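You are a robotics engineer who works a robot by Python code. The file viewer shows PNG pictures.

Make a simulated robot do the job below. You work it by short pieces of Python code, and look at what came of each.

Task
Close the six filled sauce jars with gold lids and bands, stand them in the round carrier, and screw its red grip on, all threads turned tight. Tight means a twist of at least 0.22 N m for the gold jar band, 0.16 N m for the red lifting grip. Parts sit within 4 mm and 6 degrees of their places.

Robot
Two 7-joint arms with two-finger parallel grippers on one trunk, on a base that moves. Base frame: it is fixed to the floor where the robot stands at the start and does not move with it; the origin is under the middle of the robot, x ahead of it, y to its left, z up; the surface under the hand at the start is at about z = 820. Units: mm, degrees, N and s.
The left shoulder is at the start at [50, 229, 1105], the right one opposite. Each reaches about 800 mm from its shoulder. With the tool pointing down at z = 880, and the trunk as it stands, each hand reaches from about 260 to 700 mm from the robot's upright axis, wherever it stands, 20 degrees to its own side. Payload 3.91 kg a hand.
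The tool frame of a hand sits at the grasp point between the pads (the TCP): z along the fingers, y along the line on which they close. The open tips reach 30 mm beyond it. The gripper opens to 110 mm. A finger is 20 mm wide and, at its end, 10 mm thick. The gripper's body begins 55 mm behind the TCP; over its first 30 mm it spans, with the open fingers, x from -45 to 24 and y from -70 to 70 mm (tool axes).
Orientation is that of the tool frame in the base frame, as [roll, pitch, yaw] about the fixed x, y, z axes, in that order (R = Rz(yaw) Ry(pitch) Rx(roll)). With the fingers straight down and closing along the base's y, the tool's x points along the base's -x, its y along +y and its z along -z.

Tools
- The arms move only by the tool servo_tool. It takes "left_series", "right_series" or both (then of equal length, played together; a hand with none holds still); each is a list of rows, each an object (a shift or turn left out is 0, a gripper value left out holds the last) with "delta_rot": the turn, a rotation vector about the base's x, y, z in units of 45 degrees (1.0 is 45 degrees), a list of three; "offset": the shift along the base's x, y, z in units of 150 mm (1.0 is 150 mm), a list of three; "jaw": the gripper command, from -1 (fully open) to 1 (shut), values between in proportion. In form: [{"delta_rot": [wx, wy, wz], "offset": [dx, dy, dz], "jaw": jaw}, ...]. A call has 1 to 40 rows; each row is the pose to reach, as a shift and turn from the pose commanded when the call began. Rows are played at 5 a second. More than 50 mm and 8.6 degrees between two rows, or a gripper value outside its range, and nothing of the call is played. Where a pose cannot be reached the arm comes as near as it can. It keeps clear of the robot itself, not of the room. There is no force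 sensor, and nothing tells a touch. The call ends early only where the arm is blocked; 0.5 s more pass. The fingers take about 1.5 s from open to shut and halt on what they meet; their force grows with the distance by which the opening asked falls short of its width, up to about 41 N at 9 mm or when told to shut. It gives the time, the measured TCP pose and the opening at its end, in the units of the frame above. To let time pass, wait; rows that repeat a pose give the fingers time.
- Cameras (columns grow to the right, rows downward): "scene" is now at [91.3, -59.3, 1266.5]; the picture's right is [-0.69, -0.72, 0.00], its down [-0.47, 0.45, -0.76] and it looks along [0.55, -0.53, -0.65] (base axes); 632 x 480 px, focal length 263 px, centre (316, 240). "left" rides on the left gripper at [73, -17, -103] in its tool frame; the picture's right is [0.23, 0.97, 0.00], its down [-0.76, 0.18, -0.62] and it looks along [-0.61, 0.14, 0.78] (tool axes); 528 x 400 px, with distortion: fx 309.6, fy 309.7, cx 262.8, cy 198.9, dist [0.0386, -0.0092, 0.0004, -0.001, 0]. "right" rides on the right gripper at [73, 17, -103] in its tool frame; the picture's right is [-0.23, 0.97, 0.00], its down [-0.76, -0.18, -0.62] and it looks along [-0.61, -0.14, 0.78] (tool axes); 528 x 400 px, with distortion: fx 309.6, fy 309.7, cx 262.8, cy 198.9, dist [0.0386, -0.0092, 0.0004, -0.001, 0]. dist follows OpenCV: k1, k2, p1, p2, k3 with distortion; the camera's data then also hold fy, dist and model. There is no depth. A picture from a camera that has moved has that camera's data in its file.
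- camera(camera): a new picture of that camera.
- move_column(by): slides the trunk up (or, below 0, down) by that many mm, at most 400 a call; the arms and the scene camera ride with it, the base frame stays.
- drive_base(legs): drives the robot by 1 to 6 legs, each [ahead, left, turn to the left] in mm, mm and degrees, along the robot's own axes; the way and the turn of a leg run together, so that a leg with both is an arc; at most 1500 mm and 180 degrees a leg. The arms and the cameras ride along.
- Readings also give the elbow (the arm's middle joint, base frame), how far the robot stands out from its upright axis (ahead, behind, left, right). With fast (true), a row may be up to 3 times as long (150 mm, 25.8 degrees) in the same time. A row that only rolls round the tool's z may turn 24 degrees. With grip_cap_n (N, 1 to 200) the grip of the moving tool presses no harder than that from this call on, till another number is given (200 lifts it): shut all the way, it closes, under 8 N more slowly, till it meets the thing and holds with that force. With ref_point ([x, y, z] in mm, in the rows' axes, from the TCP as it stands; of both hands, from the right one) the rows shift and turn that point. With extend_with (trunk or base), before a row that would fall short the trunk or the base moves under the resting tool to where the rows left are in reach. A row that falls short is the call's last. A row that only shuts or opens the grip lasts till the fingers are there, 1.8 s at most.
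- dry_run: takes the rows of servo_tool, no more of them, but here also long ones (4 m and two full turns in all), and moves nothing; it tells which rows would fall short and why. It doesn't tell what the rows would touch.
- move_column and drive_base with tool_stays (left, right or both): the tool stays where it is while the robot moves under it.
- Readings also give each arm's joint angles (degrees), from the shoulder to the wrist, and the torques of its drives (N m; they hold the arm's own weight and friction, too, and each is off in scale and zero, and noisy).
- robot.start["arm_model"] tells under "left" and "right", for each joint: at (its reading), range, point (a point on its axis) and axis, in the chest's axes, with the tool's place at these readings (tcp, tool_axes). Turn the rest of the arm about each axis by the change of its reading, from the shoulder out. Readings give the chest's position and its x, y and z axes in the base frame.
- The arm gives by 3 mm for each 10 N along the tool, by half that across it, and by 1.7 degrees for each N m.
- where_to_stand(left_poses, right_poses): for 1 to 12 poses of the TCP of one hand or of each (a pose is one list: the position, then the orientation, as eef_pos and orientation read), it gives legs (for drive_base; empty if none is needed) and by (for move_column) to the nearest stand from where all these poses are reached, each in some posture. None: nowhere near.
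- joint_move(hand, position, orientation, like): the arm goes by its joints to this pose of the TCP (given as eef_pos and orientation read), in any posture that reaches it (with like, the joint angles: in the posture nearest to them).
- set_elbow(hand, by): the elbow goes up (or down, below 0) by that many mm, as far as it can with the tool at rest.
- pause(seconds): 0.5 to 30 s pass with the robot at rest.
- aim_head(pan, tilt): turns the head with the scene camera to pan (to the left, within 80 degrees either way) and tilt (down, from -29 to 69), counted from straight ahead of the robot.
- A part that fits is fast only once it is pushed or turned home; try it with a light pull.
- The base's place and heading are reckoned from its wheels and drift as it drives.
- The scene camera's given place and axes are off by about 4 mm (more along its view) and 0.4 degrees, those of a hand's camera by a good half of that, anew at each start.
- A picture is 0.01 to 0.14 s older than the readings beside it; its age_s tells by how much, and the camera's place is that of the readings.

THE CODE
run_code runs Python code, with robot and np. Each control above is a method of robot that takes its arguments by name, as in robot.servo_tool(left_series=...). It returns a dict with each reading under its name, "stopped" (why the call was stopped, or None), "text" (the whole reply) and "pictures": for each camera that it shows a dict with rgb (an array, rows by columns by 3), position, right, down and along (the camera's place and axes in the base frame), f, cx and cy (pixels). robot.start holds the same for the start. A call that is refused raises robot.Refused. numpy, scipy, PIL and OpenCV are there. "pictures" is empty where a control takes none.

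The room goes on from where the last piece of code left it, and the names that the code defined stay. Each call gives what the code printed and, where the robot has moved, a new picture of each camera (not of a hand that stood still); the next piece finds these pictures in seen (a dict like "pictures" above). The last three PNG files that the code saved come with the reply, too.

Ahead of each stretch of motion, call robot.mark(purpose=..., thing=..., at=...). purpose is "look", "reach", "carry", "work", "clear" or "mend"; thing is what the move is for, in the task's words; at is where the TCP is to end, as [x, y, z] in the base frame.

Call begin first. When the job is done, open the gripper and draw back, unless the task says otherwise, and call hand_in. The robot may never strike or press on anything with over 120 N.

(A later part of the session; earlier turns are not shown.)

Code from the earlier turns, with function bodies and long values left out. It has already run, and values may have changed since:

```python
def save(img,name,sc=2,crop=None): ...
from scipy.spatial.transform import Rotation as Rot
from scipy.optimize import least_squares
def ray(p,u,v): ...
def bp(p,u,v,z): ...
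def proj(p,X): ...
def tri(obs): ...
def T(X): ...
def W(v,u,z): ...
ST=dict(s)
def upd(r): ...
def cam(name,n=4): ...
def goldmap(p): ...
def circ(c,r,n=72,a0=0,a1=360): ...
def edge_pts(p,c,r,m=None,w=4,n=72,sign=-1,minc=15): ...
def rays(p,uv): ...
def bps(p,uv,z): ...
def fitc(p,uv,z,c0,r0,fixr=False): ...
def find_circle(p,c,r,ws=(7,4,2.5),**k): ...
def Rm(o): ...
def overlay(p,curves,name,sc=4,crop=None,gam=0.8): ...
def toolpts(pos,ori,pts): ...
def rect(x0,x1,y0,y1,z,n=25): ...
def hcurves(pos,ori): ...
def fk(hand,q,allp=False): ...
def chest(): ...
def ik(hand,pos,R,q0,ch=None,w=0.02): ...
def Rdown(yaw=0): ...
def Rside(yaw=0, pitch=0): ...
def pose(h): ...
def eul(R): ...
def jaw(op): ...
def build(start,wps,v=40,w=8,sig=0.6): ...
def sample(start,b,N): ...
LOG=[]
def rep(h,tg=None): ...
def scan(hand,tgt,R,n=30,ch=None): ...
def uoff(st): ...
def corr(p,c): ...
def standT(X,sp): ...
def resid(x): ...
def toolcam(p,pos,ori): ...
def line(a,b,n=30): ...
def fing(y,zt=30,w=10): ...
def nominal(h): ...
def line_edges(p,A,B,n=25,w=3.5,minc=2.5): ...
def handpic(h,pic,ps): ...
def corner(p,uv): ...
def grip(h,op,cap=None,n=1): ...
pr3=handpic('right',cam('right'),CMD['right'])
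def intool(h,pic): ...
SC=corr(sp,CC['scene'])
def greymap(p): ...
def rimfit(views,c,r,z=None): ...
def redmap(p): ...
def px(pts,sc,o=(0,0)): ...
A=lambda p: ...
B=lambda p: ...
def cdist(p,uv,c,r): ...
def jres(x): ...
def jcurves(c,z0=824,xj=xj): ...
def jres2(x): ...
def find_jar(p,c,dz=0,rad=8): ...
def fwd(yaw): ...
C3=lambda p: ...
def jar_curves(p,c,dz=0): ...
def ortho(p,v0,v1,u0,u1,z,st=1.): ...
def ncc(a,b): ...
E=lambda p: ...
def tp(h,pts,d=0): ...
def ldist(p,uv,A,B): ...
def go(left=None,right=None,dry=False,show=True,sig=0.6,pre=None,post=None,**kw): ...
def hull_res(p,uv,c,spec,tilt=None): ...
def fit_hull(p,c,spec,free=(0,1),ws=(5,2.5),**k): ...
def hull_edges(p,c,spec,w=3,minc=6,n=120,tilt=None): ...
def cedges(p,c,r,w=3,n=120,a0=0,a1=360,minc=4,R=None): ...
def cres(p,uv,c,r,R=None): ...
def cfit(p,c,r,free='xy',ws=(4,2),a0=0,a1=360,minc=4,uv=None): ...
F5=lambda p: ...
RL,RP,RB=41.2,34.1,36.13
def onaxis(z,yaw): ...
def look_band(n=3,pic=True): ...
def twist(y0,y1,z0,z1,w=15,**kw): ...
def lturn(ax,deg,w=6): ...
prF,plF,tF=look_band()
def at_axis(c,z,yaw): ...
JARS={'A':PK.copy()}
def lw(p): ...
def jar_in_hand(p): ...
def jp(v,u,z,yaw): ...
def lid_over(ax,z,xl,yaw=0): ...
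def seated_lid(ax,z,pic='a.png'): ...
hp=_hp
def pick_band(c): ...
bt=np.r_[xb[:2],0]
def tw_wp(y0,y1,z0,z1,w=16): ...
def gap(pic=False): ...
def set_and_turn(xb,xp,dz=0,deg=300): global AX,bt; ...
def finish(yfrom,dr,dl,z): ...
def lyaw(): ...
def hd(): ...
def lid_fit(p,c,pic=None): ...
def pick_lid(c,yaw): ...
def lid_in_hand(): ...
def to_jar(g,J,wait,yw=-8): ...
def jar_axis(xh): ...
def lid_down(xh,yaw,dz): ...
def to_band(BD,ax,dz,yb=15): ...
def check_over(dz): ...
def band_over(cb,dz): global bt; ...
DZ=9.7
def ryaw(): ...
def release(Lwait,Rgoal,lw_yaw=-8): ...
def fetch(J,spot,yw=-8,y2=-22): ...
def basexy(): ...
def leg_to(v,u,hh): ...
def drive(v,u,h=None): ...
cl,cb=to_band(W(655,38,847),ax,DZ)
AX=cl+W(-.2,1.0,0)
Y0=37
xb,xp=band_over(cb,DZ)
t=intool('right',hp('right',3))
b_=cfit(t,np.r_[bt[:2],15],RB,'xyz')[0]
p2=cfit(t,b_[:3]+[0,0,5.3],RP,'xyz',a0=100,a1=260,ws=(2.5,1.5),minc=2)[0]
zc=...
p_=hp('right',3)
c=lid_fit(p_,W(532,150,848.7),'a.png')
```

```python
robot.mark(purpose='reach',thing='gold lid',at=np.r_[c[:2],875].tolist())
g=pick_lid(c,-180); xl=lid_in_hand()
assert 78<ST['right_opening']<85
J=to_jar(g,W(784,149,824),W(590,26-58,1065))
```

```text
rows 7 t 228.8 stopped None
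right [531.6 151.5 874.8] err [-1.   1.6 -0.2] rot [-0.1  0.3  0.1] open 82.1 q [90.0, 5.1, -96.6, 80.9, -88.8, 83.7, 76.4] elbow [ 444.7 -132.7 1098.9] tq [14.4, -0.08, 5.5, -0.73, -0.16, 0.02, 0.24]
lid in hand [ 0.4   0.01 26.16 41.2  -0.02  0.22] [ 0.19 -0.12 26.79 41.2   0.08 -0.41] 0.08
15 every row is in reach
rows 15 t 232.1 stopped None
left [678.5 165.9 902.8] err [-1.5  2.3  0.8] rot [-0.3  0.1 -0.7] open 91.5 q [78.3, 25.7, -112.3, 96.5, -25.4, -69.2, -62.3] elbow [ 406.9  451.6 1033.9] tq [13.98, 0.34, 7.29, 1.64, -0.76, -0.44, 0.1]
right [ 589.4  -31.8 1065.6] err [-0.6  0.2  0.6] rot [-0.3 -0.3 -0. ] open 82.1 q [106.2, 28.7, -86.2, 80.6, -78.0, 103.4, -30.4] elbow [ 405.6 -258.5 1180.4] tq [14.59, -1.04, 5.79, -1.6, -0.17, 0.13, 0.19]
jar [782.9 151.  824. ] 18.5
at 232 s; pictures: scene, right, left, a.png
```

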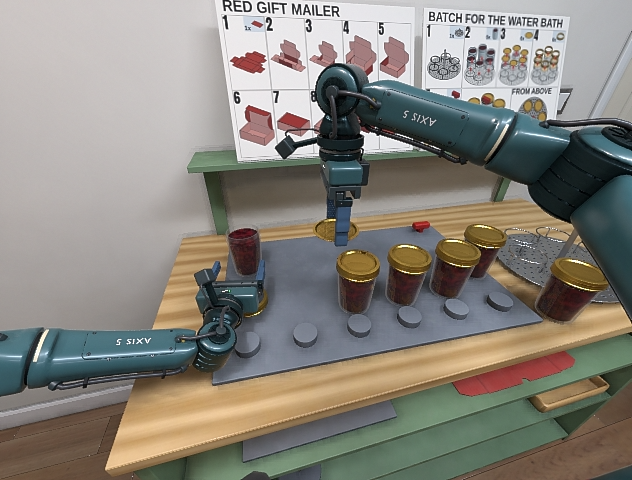

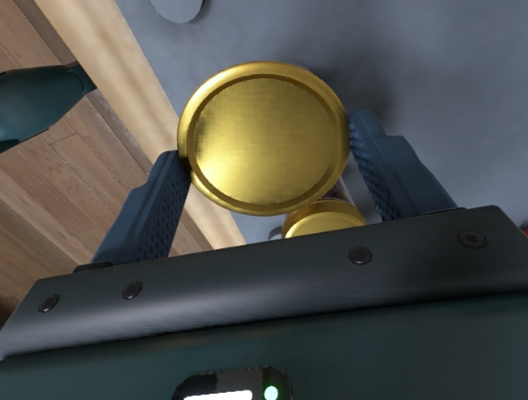

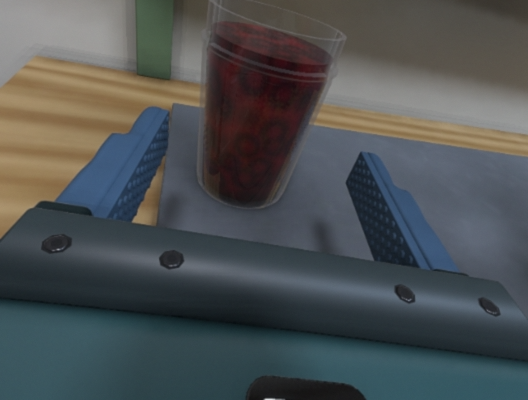

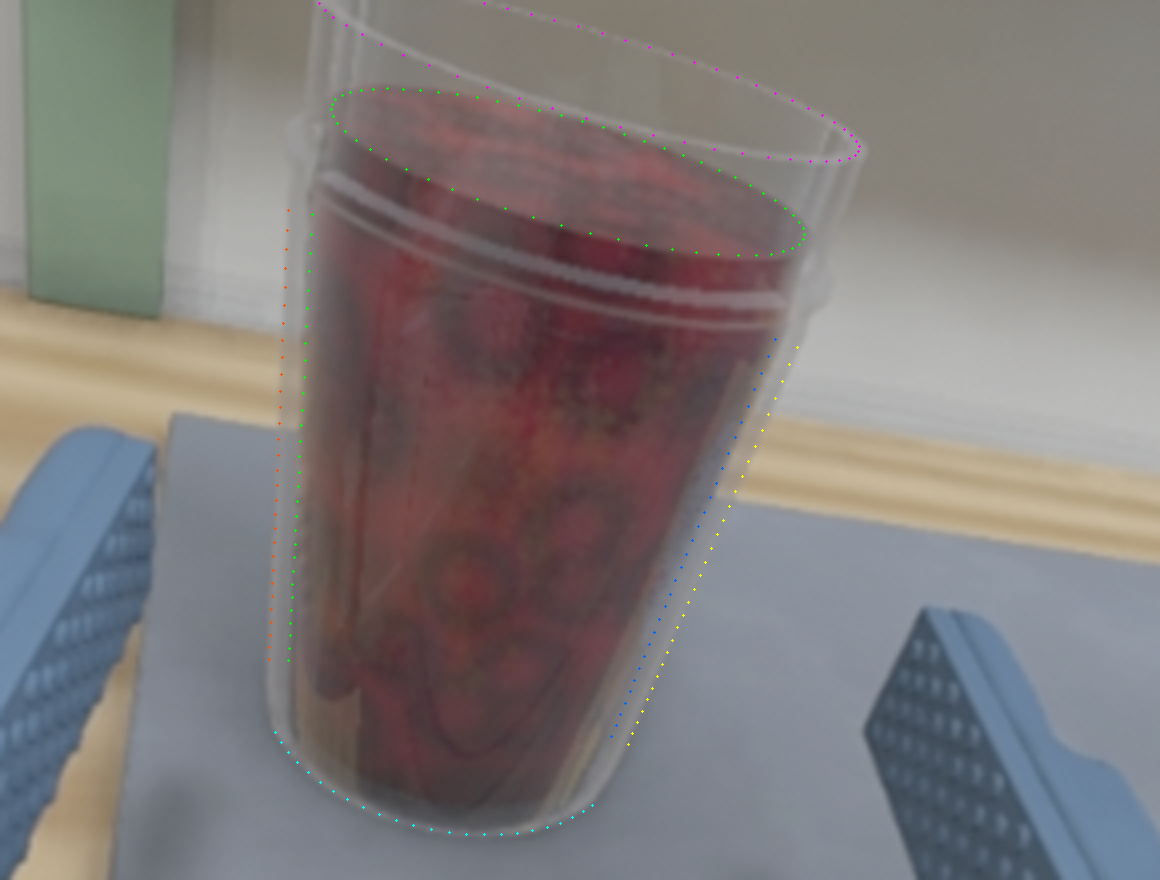

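```python
xh=fetch(J,W(605,27,0)); ax=lid_down(xh,-80,DZ); print(ST['right_joint angles'])
```

```text
rows 7 t 234.9 stopped None
left [767.3 153.6 902.4] err [-1.7  0.7  0.4] rot [-0.2  0.1 -0.9] open 79.1 q [77.6, 16.8, -109.0, 72.5, -25.3, -53.5, -58.1] elbow [ 422.7  403.9 1031.6] tq [16.56, 1.92, 6.57, -0.39, -0.49, -0.88, 0.12]
at grasp (array([11.07, -0.13, 33.55, 36.7 ,  0.  ,  0.  ]), 0.18816234744691585, 120)
rows 16 t 238.4 stopped None
left [593.5  34.1 901.5] err [0.6 2.2 0.2] rot [ 0.2  0.3 -0.6] open 79.1 q [75.6, 13.2, -112.6, 101.9, -26.8, -73.1, -67.6] elbow [ 422.   385.8 1019.6] tq [15.56, -1.72, 9.28, 1.81, -1.97, -0.81, 0.17]
at spot (array([10.54, -0.26, 33.76, 36.7 ,  0.28,  0.03]), 0.07396711270680001, 120) (array([10.77, -0.12, 33.67, 36.7 ,  0.  ,  0.  ]), 0.17427227986290106, 120)
lid in hand [ 0.5   0.05 26.21 41.2   0.26  0.1 ] [ 0.08  0.14 26.53 41.2   0.68  0.36] 0.1
axis [603.1  27.9 901.3]
rows 9 t 240.5 stopped None
right [603.6  29.  979.6] err [0.6 1.1 0.6] rot [-0.1 -0.2 -0.1] open 82.1 q [97.5, 20.3, -89.1, 77.8, -84.1, 94.9, -41.2] elbow [ 429.4 -217.7 1140. ] tq [14.78, -0.71, 5.84, -0.94, -0.26, -0.02, 0.19]
[97.5, 20.3, -89.1, 77.8, -84.1, 94.9, -41.2]
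at 241 s; pictures: scene, right, left, a.png
```

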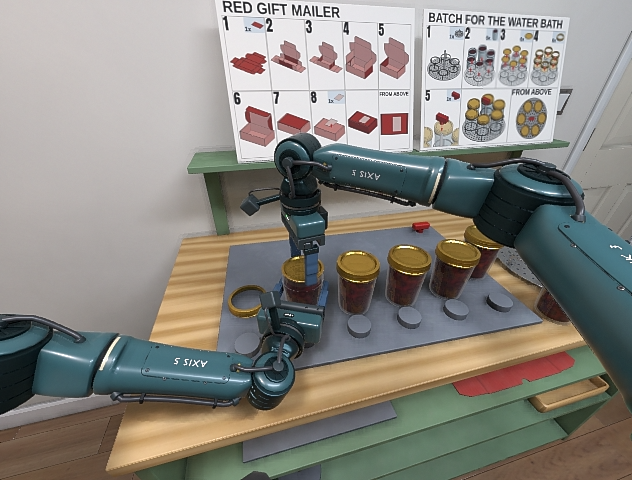

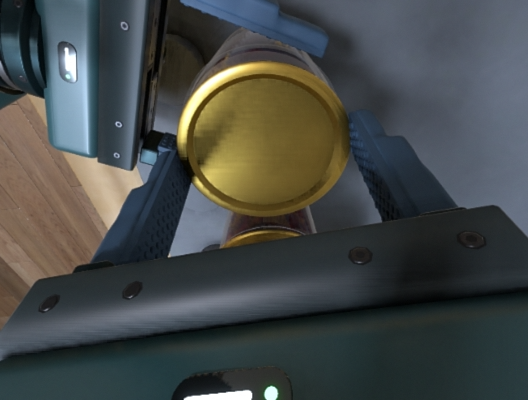

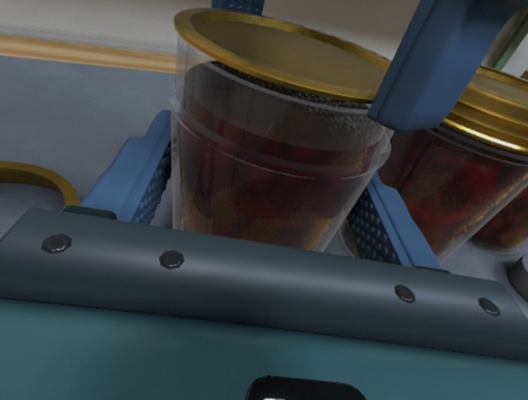

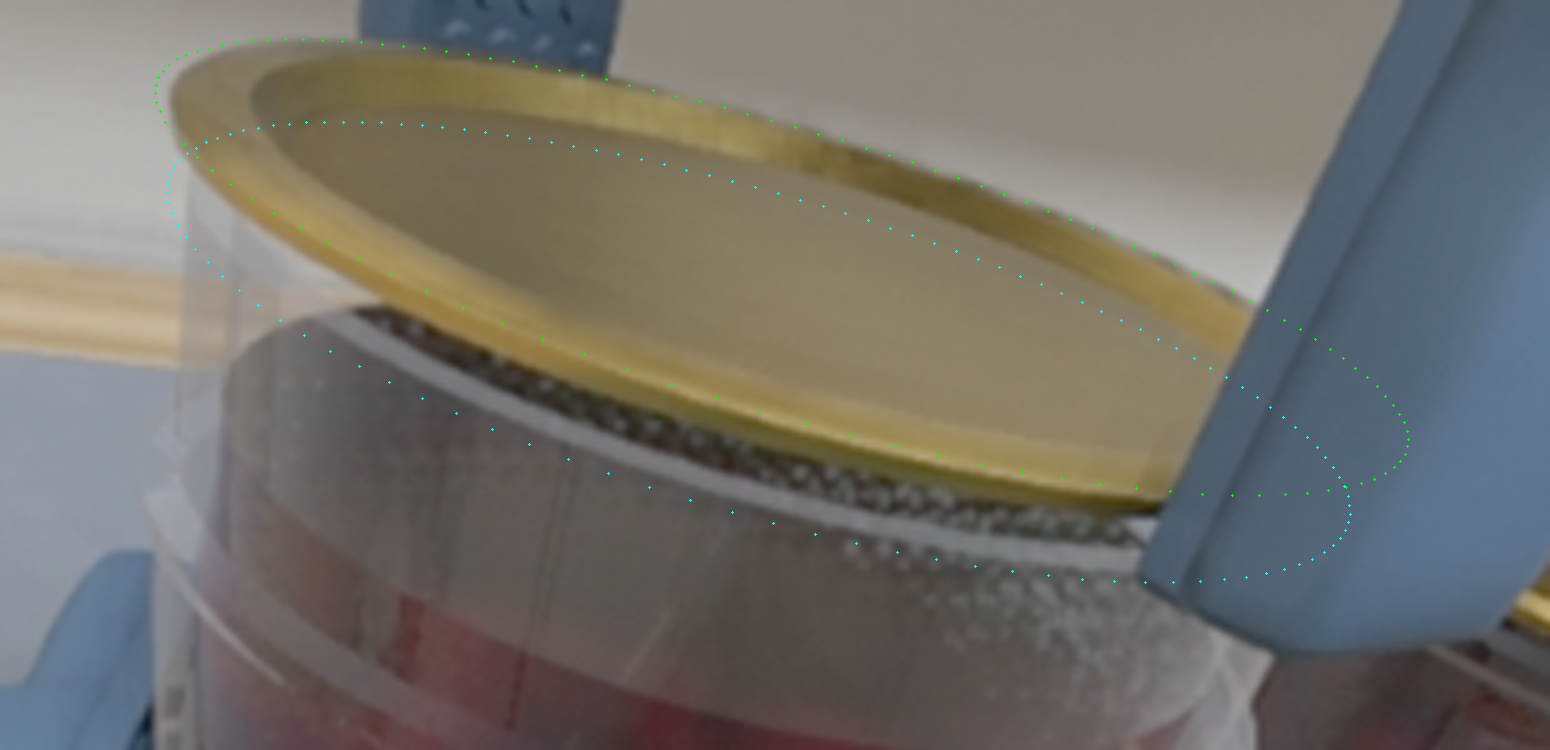

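```python
cl,cb=to_band(W(653.5,150,847),ax,DZ); print(T(cl),T(ax),T(cb))
```

```text
17 every row is in reach
rows 17 t 244.8 stopped None
right [653.1 151.2 930.3] err [-0.4  1.2 -0.7] rot [ 0.2 -0.  -0.2] open 100.3 q [91.8, -9.4, -89.5, 36.9, -88.8, 91.5, -147.6] elbow [ 434.2  -55.  1113.9] tq [16.26, -0.37, 3.53, -0.49, -0.2, -0.03, 0.15]
seated lid [602.9  27.5 948.7] tilt [ 0.1  -0.24] res 0.26 130
band [653.9 149.3 847. ] 0.08 [653.8 149.3 847.4] 0.05
[602.9  27.5 948.7] [603.1  27.9 901.3] [653.8 149.3 847.2]
at 245 s; pictures: scene, right, a.png, b.png
```

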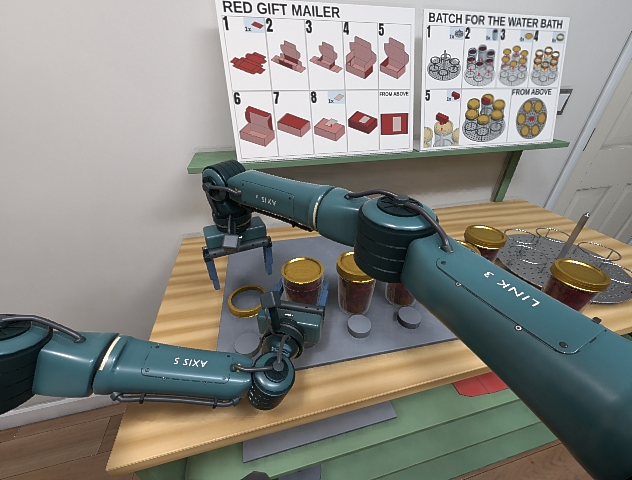

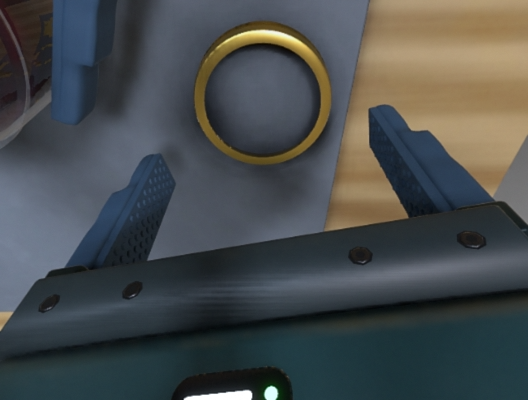

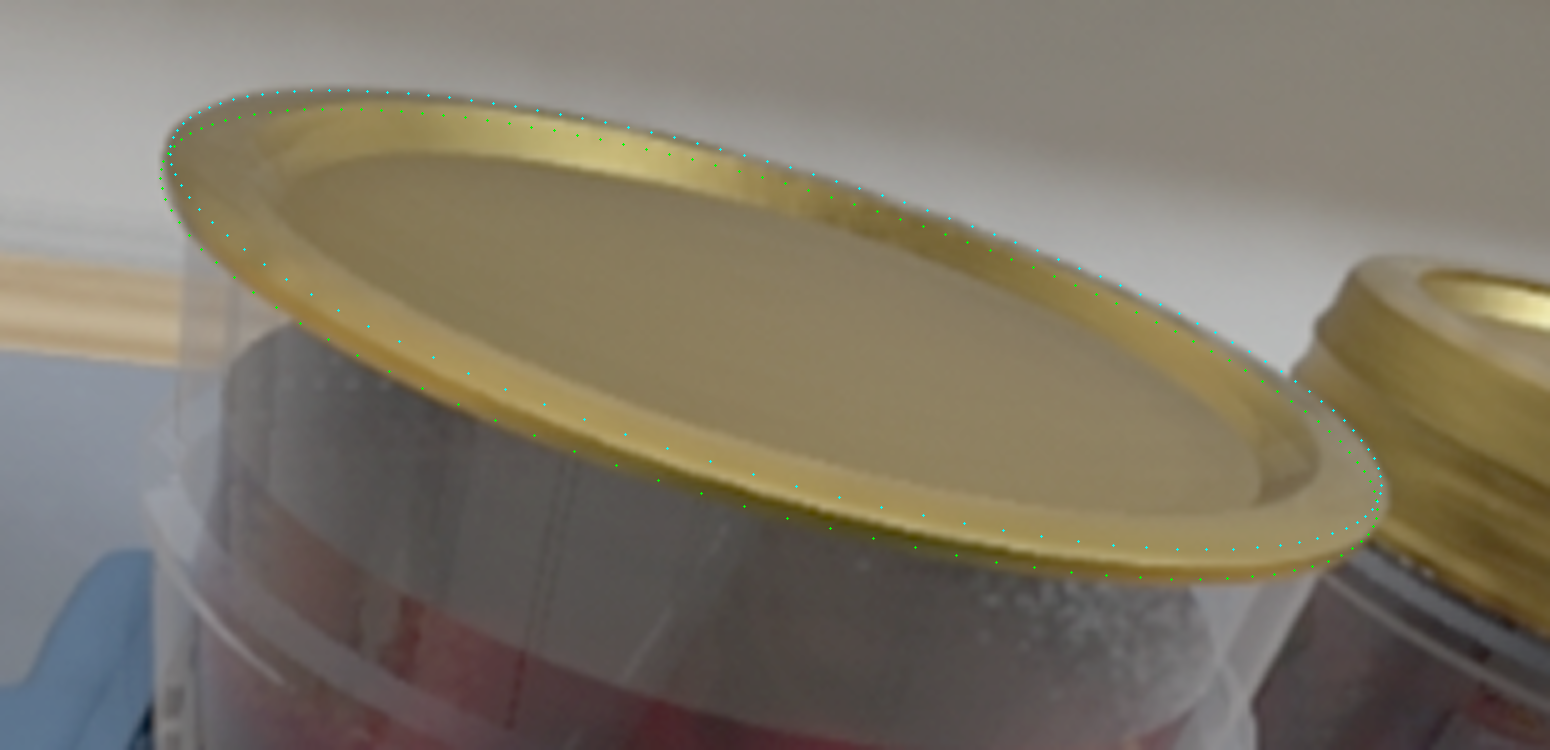

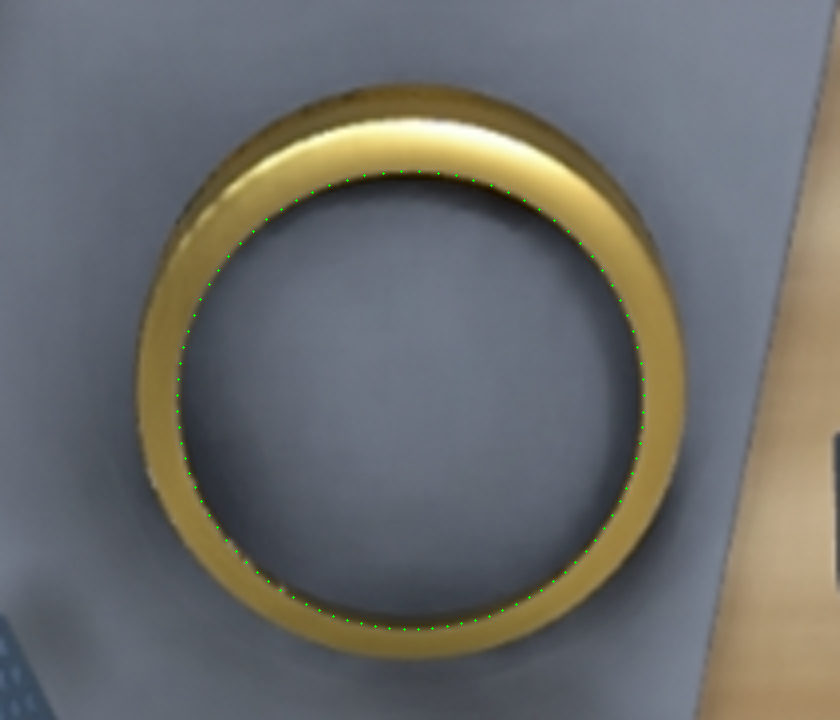

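```python
AX=cl+W(-.2,1.3,0);Y0=47
xb,xp=band_over(cb,DZ)
```

```text
4 every row is in reach
rows 6 t 247.3 stopped None
right [653.1 150.4 862.8] err [-0.7  1.2  0.8] rot [0.2 0.2 0. ] open 87.3 q [85.2, -10.2, -92.3, 34.9, -91.2, 85.3, -149.0] elbow [ 433.   -48.9 1075.4] tq [16.6, -0.79, 3.06, -0.43, -0.08, 0.1, 0.18]
band in hand [ 1.27  0.01 14.91 36.13  0.01 -0.07] 0.04
rows 13 t 250.3 stopped None
right [602.9  31.3 987.3] err [-0.7  1.6  0.6] rot [ 0.4  0.2 -0. ] open 87.3 q [96.0, 19.9, -85.4, 77.0, -85.7, 97.7, -168.5] elbow [ 431.6 -214.7 1135.5] tq [15.0, -0.24, 5.82, -1.18, -0.17, 0.01, 0.2]
band [ 1.2  -0.03 15.03 36.13  0.29 -0.51] panel [ 0.55 -0.08 40.   34.1   0.    0.  ] 0.11 expected z 40.2 offset [-0.65 -0.05]
at 250 s; pictures: scene, right, a.png, b.png
```

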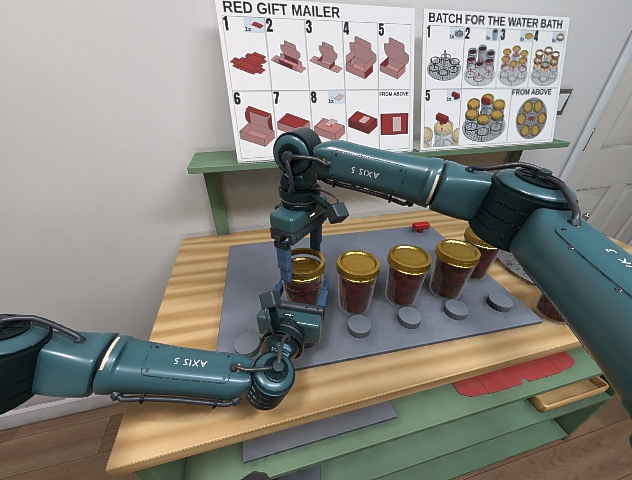

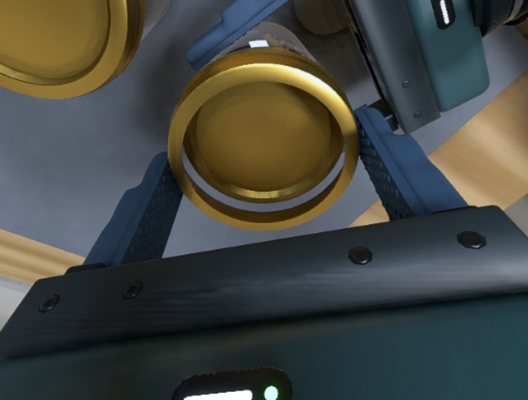

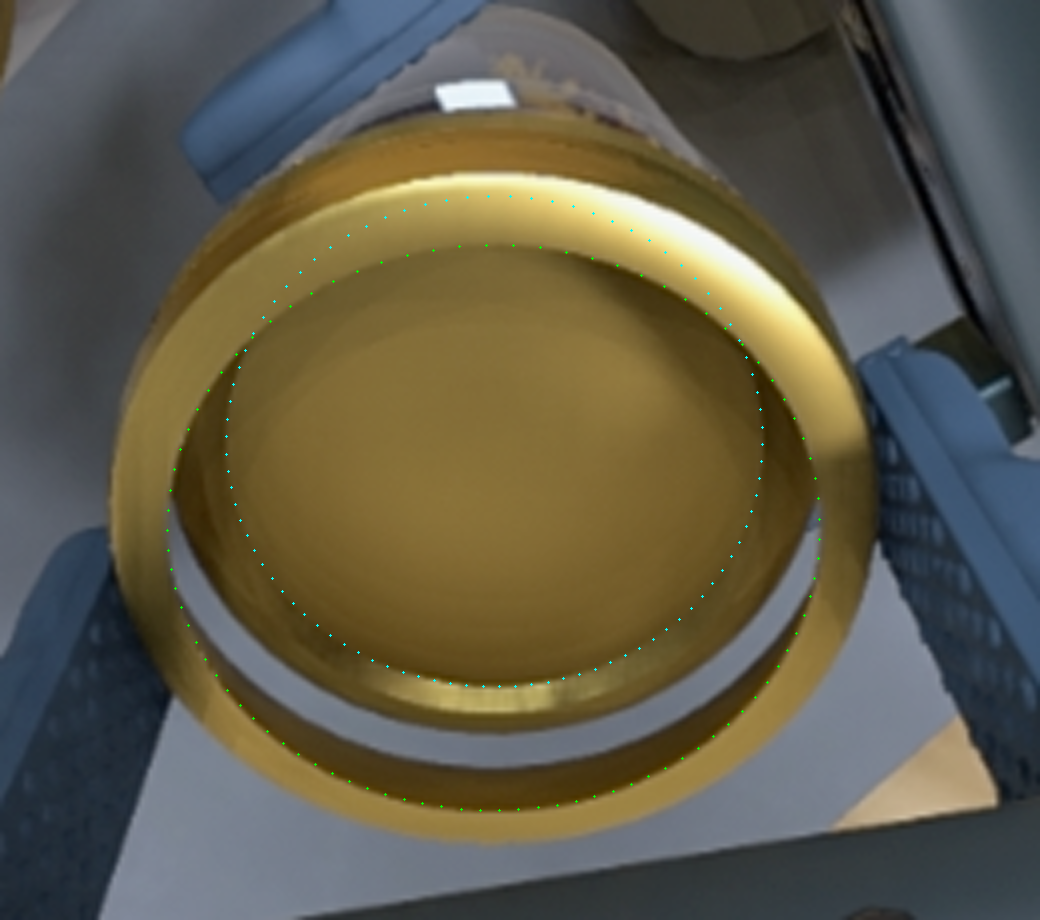

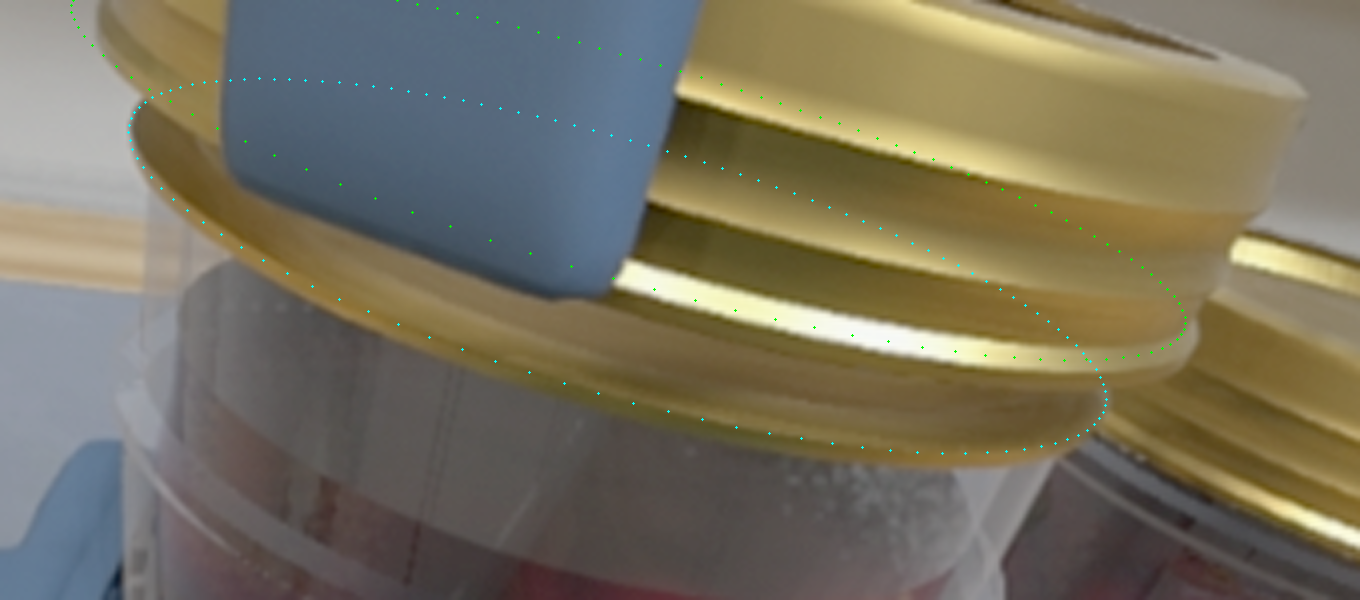

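```python
zc=set_and_turn(xb,xp,DZ)
t=intool('right',hp('right',3));b_=cfit(t,np.r_[bt[:2],15],RB,'xyz')[0];p2=cfit(t,b_[:3]+[0,0,5.3],RP,'xyz',a0=100,a1=260,ws=(2.5,1.5),minc=2)[0]
if 4.6<p2[2]-b_[2]<5.8 and ST['right_joint torques'][6]<0.4:
    yr,zc=finish(Y0-300,37.5,27,zc)
```

```text
rows 27 t 256.1 stopped None
right [601.6  31.6 966.4] err [-1.5  1.4  1. ] rot [0.4 0.5 0.4] open 87.2 q [100.5, 19.9, -95.7, 77.7, -79.4, 90.1, 130.7] elbow [ 427.4 -212.3 1155.1] tq [14.05, 0.78, 4.05, -2.31, -0.93, 0.0, 0.31]
gap 5.08 band [ 1.72 -0.01 14.71] panel [ 1.89  0.12 19.78] twist 0.10 give R 0.4 L -0.7 j7 130.7
rows 7 t 258.0 stopped None
left [593.   28.5 901.2] err [ 1.   1.7 -0.1] rot [-0.1  0.5 -2. ] open 79.1 q [69.0, -0.9, -105.9, 90.3, -19.1, -98.8, -75.1] elbow [415.4 309.4 980.9] tq [14.94, -3.05, 8.12, 2.86, -1.92, -1.03, 0.09]
right [602.9  31.3 965.9] err [-0.9  1.   1. ] rot [0.3 0.3 0.5] open 86.7 q [101.5, 19.8, -97.4, 77.7, -78.4, 89.0, 167.7] elbow [ 424.9 -211.2 1158.8] tq [13.83, -0.26, 5.2, -2.24, -0.2, -0.47, 0.72]
gap 4.59 band [ 2.12  0.02 14.36] panel [ 2.05 -0.22 18.95] twist 0.51 give R 0.5 L -2.0 j7 167.7
at 258 s; pictures: scene, right, left
```

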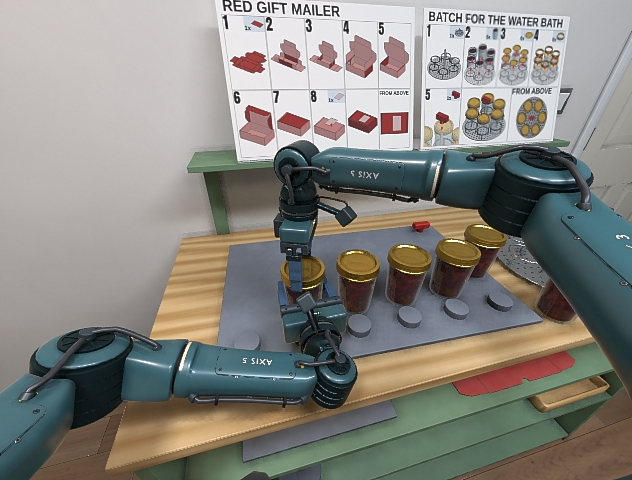

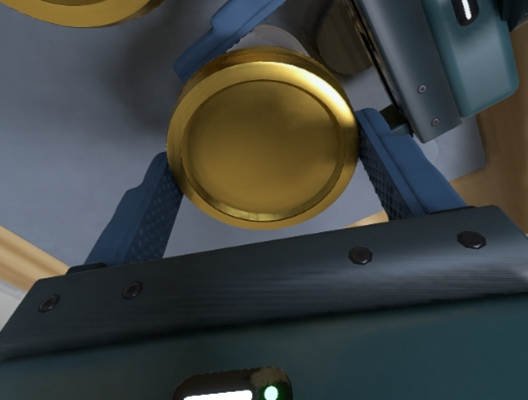

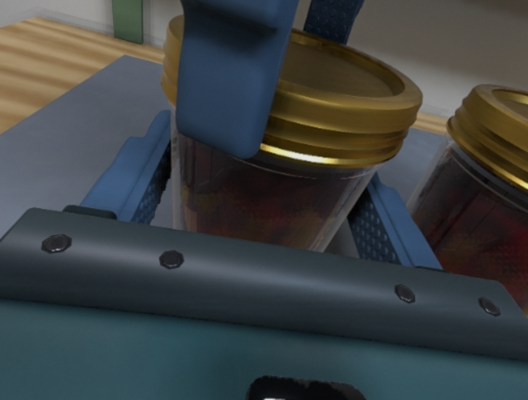

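```python
JARS['F']=np.r_[AX[:2],829.]
print(len(LOG))
for i,L in enumerate(LOG):
    ps=L.get('pictures',{})
    if not ps: continue
    out=[]
    for k,p in ps.items():
        try:
            q=proj(p,np.array([W(649,-700,850)]))[0];d=(W(649,-700,850)-np.array(p['position']))
            if d@np.array(p['along'])>0 and -20<q[0]<p['rgb'].shape[1]+20 and -20<q[1]<p['rgb'].shape[0]+20: out.append((k,q.round(),round(np.linalg.norm(d))))
        except Exception as e: out.append((k,str(e)))
    print(i,L['clock'],T(np.array(L['chest position'])),T(np.array(L['right_eef_pos'])),out)
```

```text
84
at 258 s; pictures: none, as the robot has not moved
```

```python
for k,p in list(globals().items()):
    if isinstance(p,dict) and 'rgb' in p and 'position' in p:
        try:
            q=proj(p,np.array([W(649,-700,850)]))[0];d=(W(649,-700,850)-np.array(p['position']))
            if d@np.array(p['along'])>0 and -20<q[0]<p['rgb'].shape[1]+20 and -20<q[1]<p['rgb'].shape[0]+20: print(k,p['rgb'].shape,q.round(),round(np.linalg.norm(d)),T(np.array(p['position'])))
        except Exception as e: pass
print(T(np.array(robot.start['pictures']['scene']['position'])))
print(robot.start['arm_model']['right'])
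```

```text
s (480, 632, 3) [560. 256.] 997 [ 198.3   80.8 1276.1]
p (400, 528, 3) [191. 150.] 388 [ 486.5 -573.3 1179.2]
S (480, 632, 3) [460. 189.] 966 [ 107.5  -17.3 1266.5]
a (400, 528, 3) [285.  94.] 361 [ 422.9 -441.7  963.1]
pr (400, 528, 3) [ 20. 255.] 415 [ 464.5 -400.3 1069.2]
pl (400, 528, 3) [536. 238.] 584 [ 509.6 -177.9 1072.5]
pr3 (400, 528, 3) [191. 150.] 388 [ 486.5 -573.3 1179.2]
sp (480, 632, 3) [409. 278.] 702 [ 198.4 -372.9 1278.1]
SC (480, 632, 3) [410. 276.] 703 [ 198.9 -369.8 1277.3]
sp2 (480, 632, 3) [409. 278.] 703 [ 198.5 -373.  1278.7]
sp3 (480, 632, 3) [409. 278.] 702 [ 198.9 -373.2 1278.8]
pl5 (400, 528, 3) [300. 104.] 365 [ 413.8 -447.7  970. ]
plA (400, 528, 3) [302.  99.] 363 [ 413.8 -447.7  964.5]
prA (400, 528, 3) [141. 257.] 367 [ 426.5 -513.3 1074.6]
pa (400, 528, 3) [ 20. 255.] 415 [ 464.5 -400.3 1069.2]
plB (400, 528, 3) [302.  99.] 363 [ 413.8 -447.7  964.5]
plC (400, 528, 3) [302.  99.] 363 [ 413.8 -447.7  964.5]
plD (400, 528, 3) [302.  99.] 363 [ 413.8 -447.7  964.5]
sp4 (480, 632, 3) [408. 278.] 703 [ 198.1 -373.1 1279.6]
plE (400, 528, 3) [302.  99.] 363 [ 413.8 -447.7  964.5]
plF (400, 528, 3) [388. 134.] 354 [ 387.3 -491.2  964.5]
pk2 (400, 528, 3) [285.  95.] 362 [ 422.9 -441.7  964.5]
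[ 107.5  -17.3 1266.5]
{'at': [-2.73, 110.84, 27.96, 117.15, -59.61, 100.96, -144.14], 'range': [[-66.0, 170.0], [-23.0, 147.0], [-147.0, 147.0], [2.0, 144.0], [-164.0, 164.0], [-115.0, 115.0], [-172.0, 172.0]], 'point': [[50.0, -164.6, 0.0], [50.0, -229.0, 0.0], [51.6, -315.9, 33.0], [73.3, -515.4, 118.1], [158.3, -475.3, 146.2], [320.6, -358.0, 185.0], [320.6, -358.0, 130.0]], 'axis': [[0.0, -1.0, 0.0], [-0.9989, 0.0, 0.0476], [0.0169, -0.9346, 0.3554], [-0.429, 0.3142, 0.8469], [0.7959, 0.5749, 0.1898], [-0.5856, 0.8106, -0.0001], [-0.0002, -0.0002, -1.0]], 'slides': [False, False, False, False, False, False, False], 'tcp': [320.6, -358.1, -5.0], 'tool_axes': [[-1.0, 0.0002, 0.0002], [0.0002, 1.0, -0.0002], [-0.0002, -0.0002, -1.0]]}
at 258 s; pictures: none, as the robot has not moved
```

```python
g_=lambda im,k=.7:(255*(im/255.)**k).astype(np.uint8)
save(g_(pr3['rgb']),'a.png',4,(0,0,380,300))
save(g_(SC['rgb']),'b.png',7,(320,200,520,360))
save(g_(plF['rgb']),'c.png',4,(200,0,528,250))
```

```text
at 258 s; pictures: a.png, b.png, c.png
```

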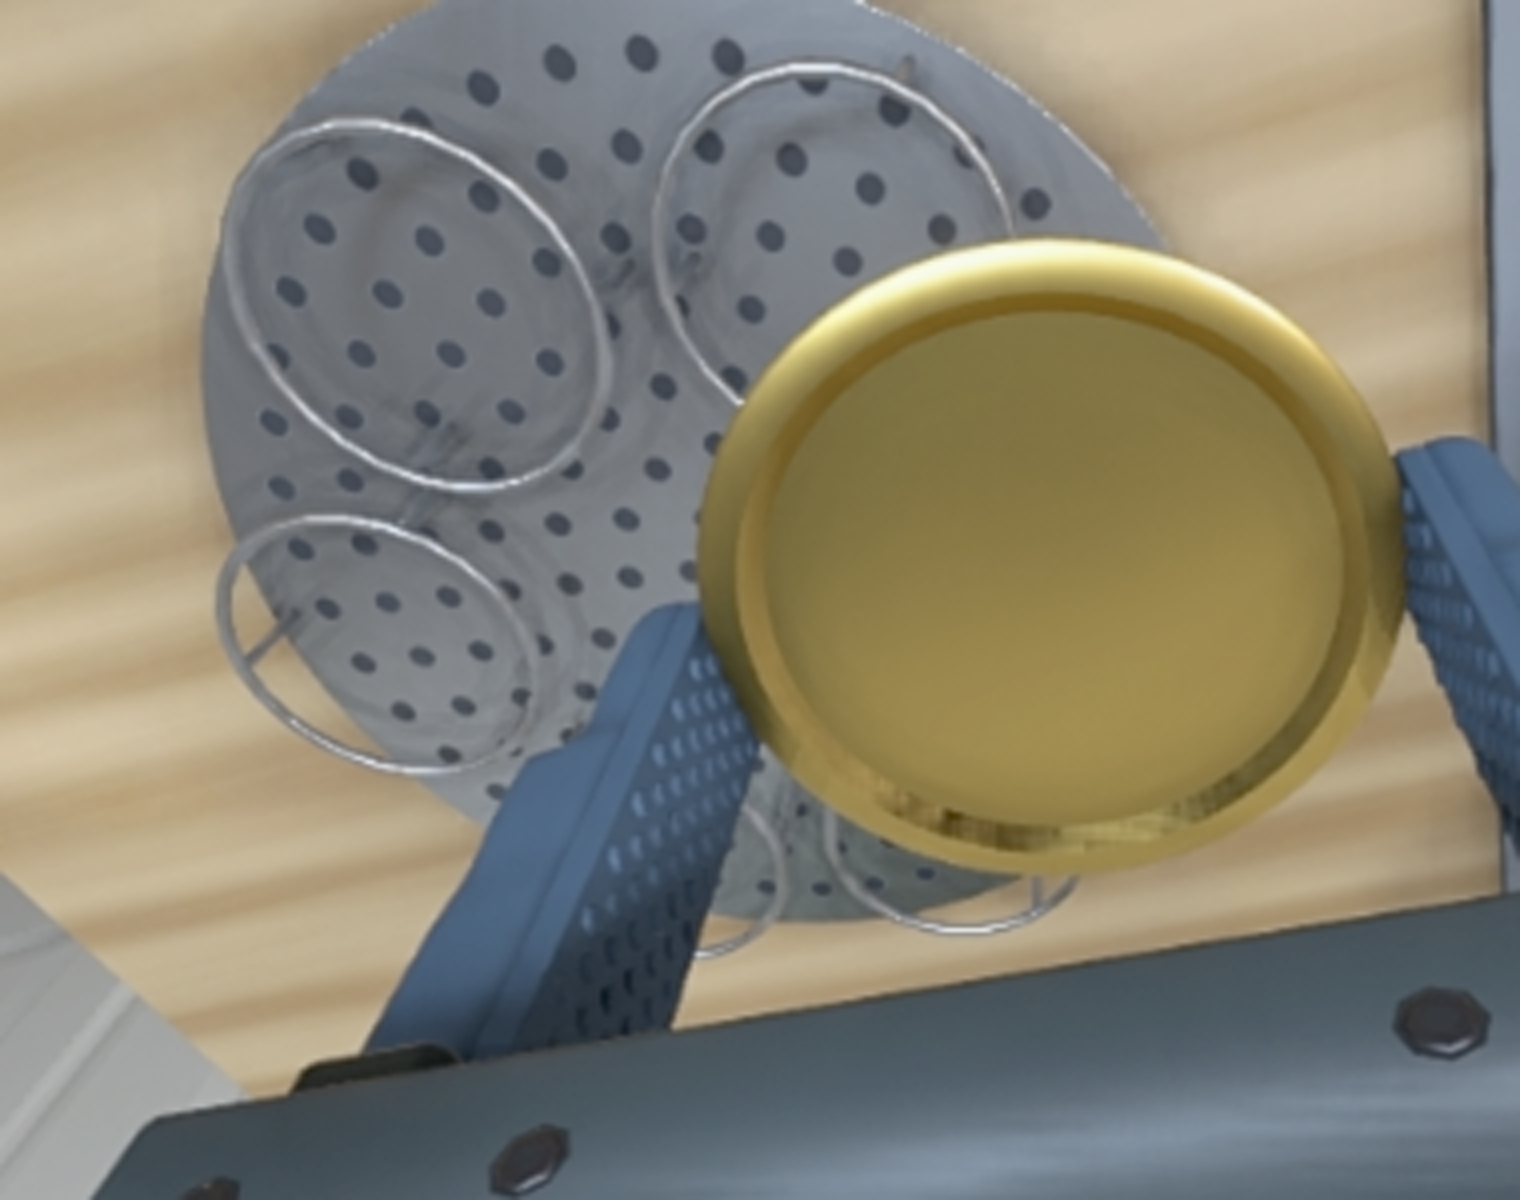

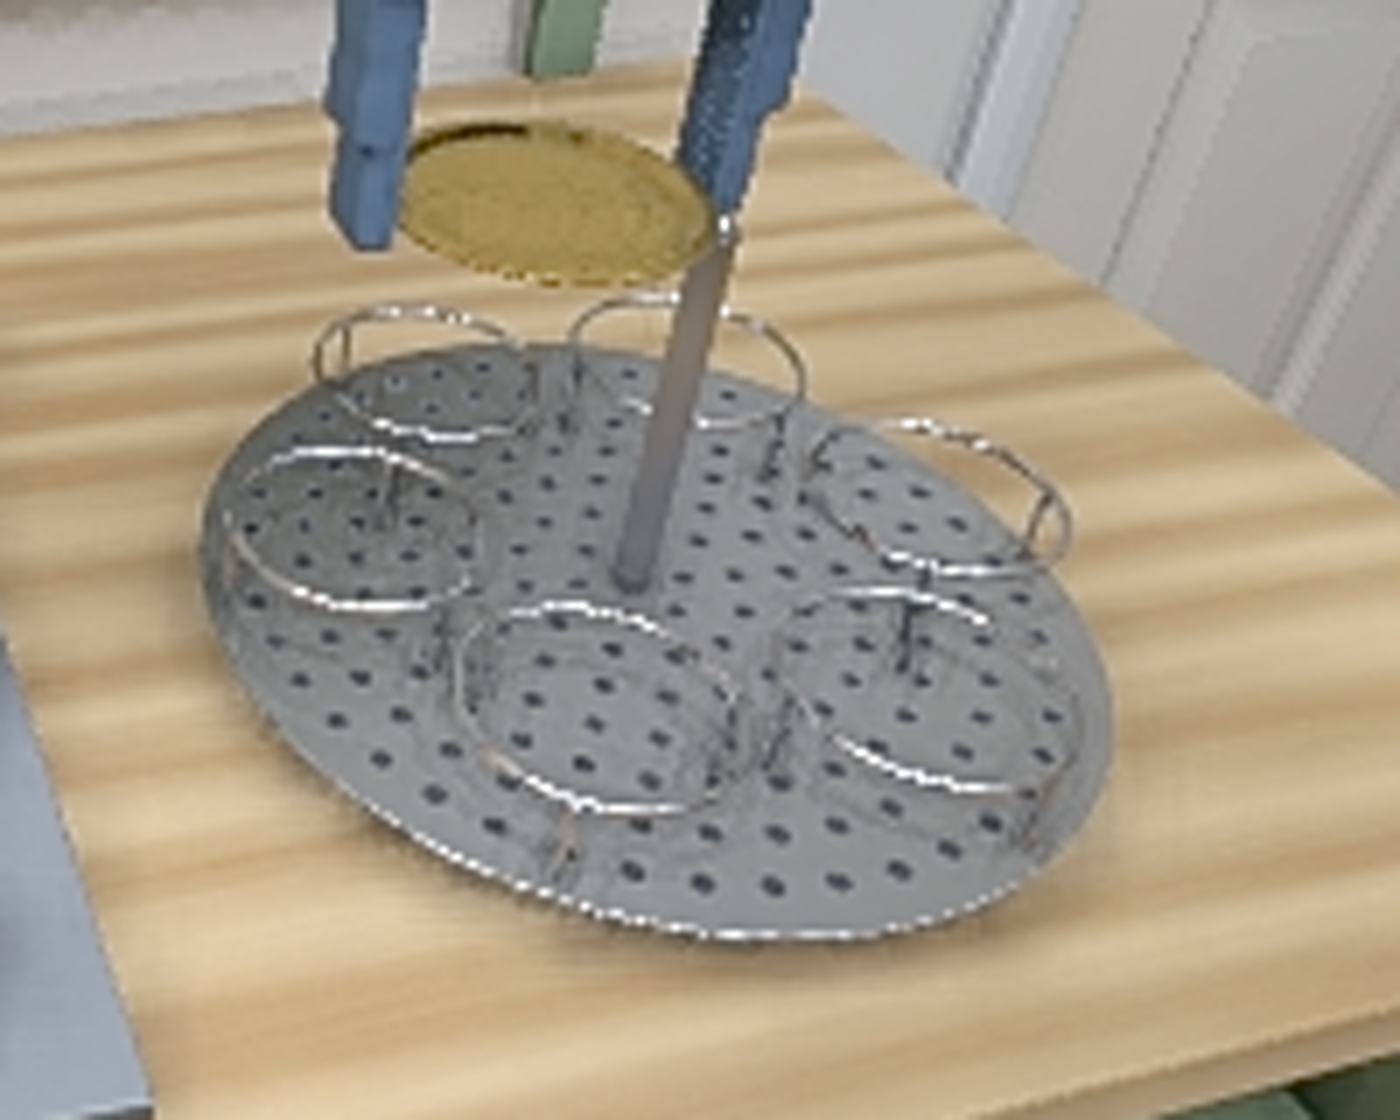

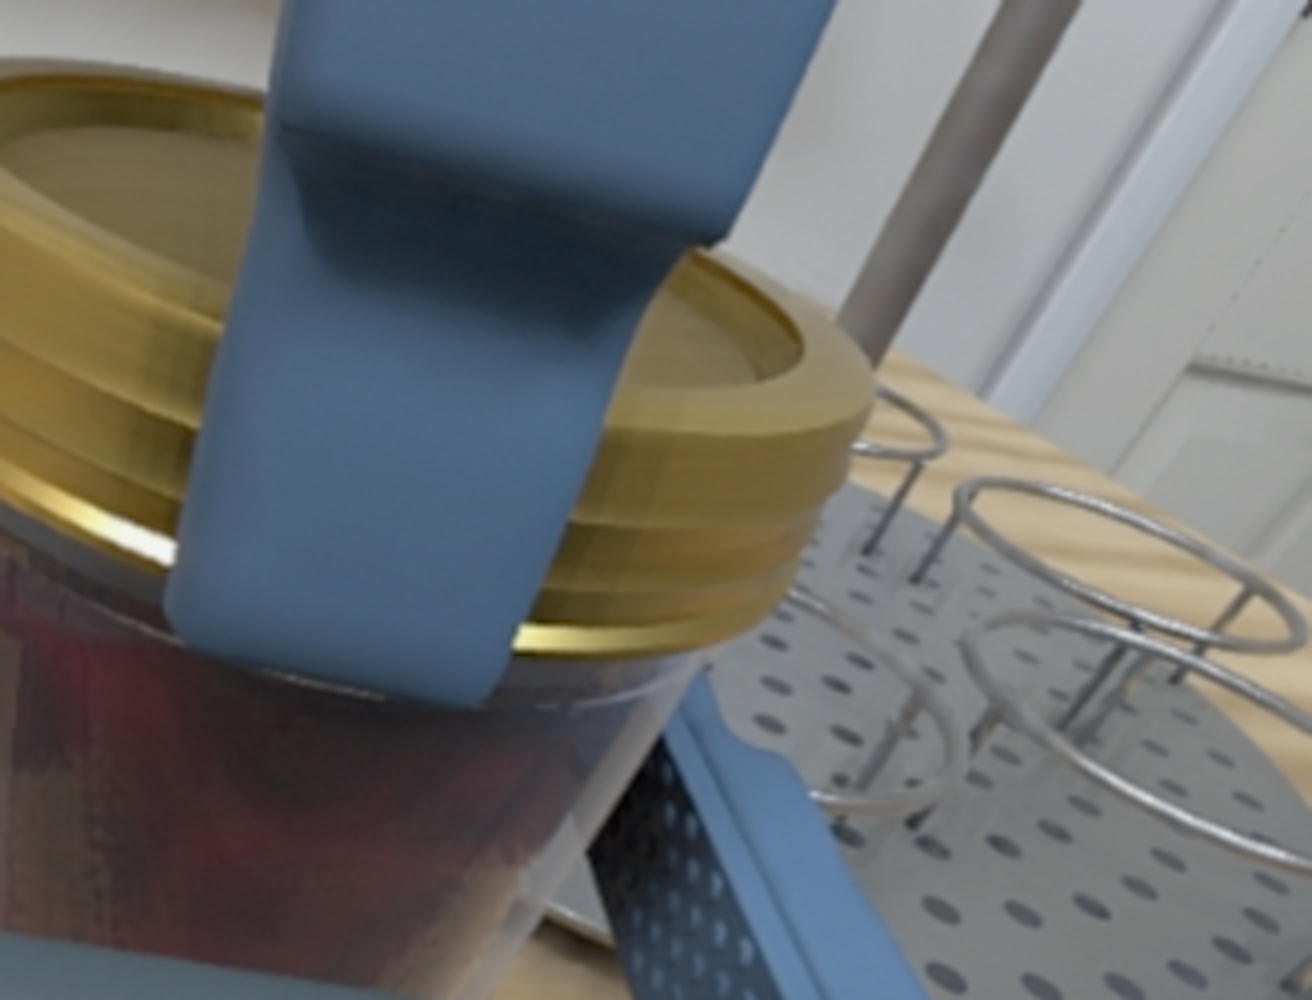

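```python
def px(pts,sc,o): return (np.array(pts,float)+.5)/sc-.5+np.array(o)
D1={'p':pr3,'rings':px([(370,122),(300,137),(240,185),(226,250),(250,320),(300,400),(380,465),(470,490),(560,470),(603,400),(600,320),(550,230),(470,155),(810,66),(730,92),(675,150),(657,230),(670,310),(720,385),(890,85),(960,135),(1005,210),(335,518),(260,535),(222,600),(245,668),(310,735),(420,772),(500,750),(535,680),(500,590),(420,535),(750,812),(784,880),(760,930),(705,955),(828,820),(845,880),(900,920),(965,932),(1030,918),(1075,882)],4,(0,0)),
 'plate':px([(430,2),(330,70),(260,150),(215,260),(201,370),(215,480),(260,580),(330,685),(400,770),(470,825),(720,912),(820,922),(920,910),(1000,885),(870,5),(960,50),(1050,112),(1110,170),(1165,245)],4,(0,0))}
D2={'p':SC,'rings':px([(570,605),(500,618),(460,670),(490,755),(560,800),(630,811),(700,800),(742,730),(700,660),(640,620),(880,591),(810,610),(775,665),(835,735),(920,778),(990,790),(1060,770),(1082,720),(985,620),(910,424),(840,432),(810,480),(890,558),(960,573),(1040,560),(1070,520),(1030,475),(970,440),(650,298),(590,312),(572,350),(640,408),(720,427),(790,410),(803,380),(760,325),(400,310),(340,322),(316,358),(350,405),(440,437),(510,428),(537,385),(470,322),(330,450),(260,465),(228,520),(270,575),(370,606),(450,598),(483,540),(420,470)],7,(320,200)),
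 'plate':px([(200,550),(230,460),(330,380),(550,343),(800,400),(1113,720),(1070,835),(950,910),(780,937),(600,910),(440,845),(300,740),(220,630)],7,(320,200)),'rod':px([(632,580),(725,222)],7,(320,200))}
D3={'p':plF,'rings':px([(1000,483),(960,500),(1000,560),(1100,610),(1200,640),(1280,648),(1305,630),(1250,580),(1150,520),(1060,490),(1040,620),(968,645),(1000,705),(1100,770),(1200,830),(1300,865),(1130,635),(1250,688),(800,595),(880,650),(945,720),(958,770),(900,803),(820,797),(885,395),(943,440),(910,457),(860,450)],4,(200,0)),
 'plate':px([(860,490),(950,530),(1200,700),(1300,810),(545,905),(610,945)],4,(200,0))}
def ring_c(x): return [W(x[0]+x[3]*np.cos(np.radians(x[2]+60*k)),x[1]+x[3]*np.sin(np.radians(x[2]+60*k)),x[5]) for k in range(6)]
def car_curves(x,n=90): return [circ(c,x[4],n) for c in ring_c(x)]+[circ(W(x[0],x[1],x[7]),x[6],3*n),np.linspace(W(x[0],x[1],x[7]),W(x[0],x[1],x[8]),30)]
def cdist(p,curves,uv):
    A=np.vstack([proj(p,c) for c in curves]);B=np.vstack([proj(p,np.roll(c,-1,0)) for c in curves]);d=B-A
    t=np.clip(((uv[:,None]-A)*d).sum(2)/(d*d).sum(1),0,1);e=uv[:,None]-(A+t[...,None]*d);dd=np.linalg.norm(e,axis=2);i=dd.argmin(1);k=np.arange(len(uv))
    return dd[k,i]*np.sign(np.cross(d[i],e[k,i]))
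def shifted(p,d,r=(0,0,0)):
    q=dict(p);q['position']=np.array(p['position'])+d;R=Rot.from_rotvec(np.radians(r)).as_matrix()
    for k in('right','down','along'): q[k]=R@np.array(p[k])
    return q
def res(y):
    x=y[:9];cv=car_curves(x,60);out=[]
    for j,D in enumerate((D1,D2,D3)):
        d=y[9+6*j:12+6*j];r=y[12+6*j:15+6*j];p=shifted(D['p'],d,r)
        out+=[cdist(p,cv[:6],D['rings']),cdist(p,cv[6:7],D['plate'])*.7,d/(4 if j==1 else 2)*.5,r/.3*.5]
        if 'rod' in D: out.append((proj(p,cv[7][[0,-1]])-D['rod']).ravel())
    return np.concatenate(out)
best=None
for ph in(0,20,40):
    o=least_squares(res,np.r_[649,-705,ph,105,43,860,157,825,980,np.zeros(18)],loss='soft_l1',f_scale=.7)
    print(o.x.round(1),o.cost)
    if best is None or o.cost<best.cost: best=o
CAR0=best.x[:9].copy();y=best.x
for j,(D,nm,sc,cr) in enumerate(((D1,'a.png',3,(0,0,380,300)),(D2,'b.png',6,(320,200,520,360)),(D3,'c.png',4,(280,0,528,250)))):
    overlay(shifted(D['p'],y[9+6*j:12+6*j],y[12+6*j:15+6*j]),car_curves(CAR0,50),nm,sc,cr,.7)
print([T(c) for c in ring_c(CAR0)])
```

```text
[ 646.6 -703.6   23.8  103.9   43.4  864.3  154.8  830.2  981.7    0.7
    0.4    0.2    0.     0.     0.5   -2.9   -0.7   -1.    -0.1   -0.2
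   -0.     0.    -0.2    0.1   -0.3   -0.1   -0.7] 21.23916944906344
[ 646.6 -703.6   23.8  103.9   43.4  864.3  154.8  830.2  981.7    0.7
    0.4    0.2    0.     0.     0.5   -2.9   -0.7   -1.    -0.1   -0.2
   -0.     0.    -0.2    0.1   -0.3   -0.1   -0.7] 21.239169450622967
[ 651.4 -701.8   23.4   87.1   58.9  864.5  155.3  830.5  982.5    2.4
    1.1   -0.6   -0.    -0.7    0.1    1.     3.3    0.1   -0.3   -0.2
   -0.    -3.1   -2.2    0.5   -0.1   -0.8   -0.1] 153.44825742107122
[array([ 741.7, -661.6,  864.3]), array([ 657.8, -600.2,  864.3]), array([ 562.7, -642.2,  864.3]), array([ 551.5, -745.6,  864.3]), array([ 635.4, -806.9,  864.3]), array([ 730.5, -764.9,  864.3])]
at 258 s; pictures: a.png, b.png, c.png
```

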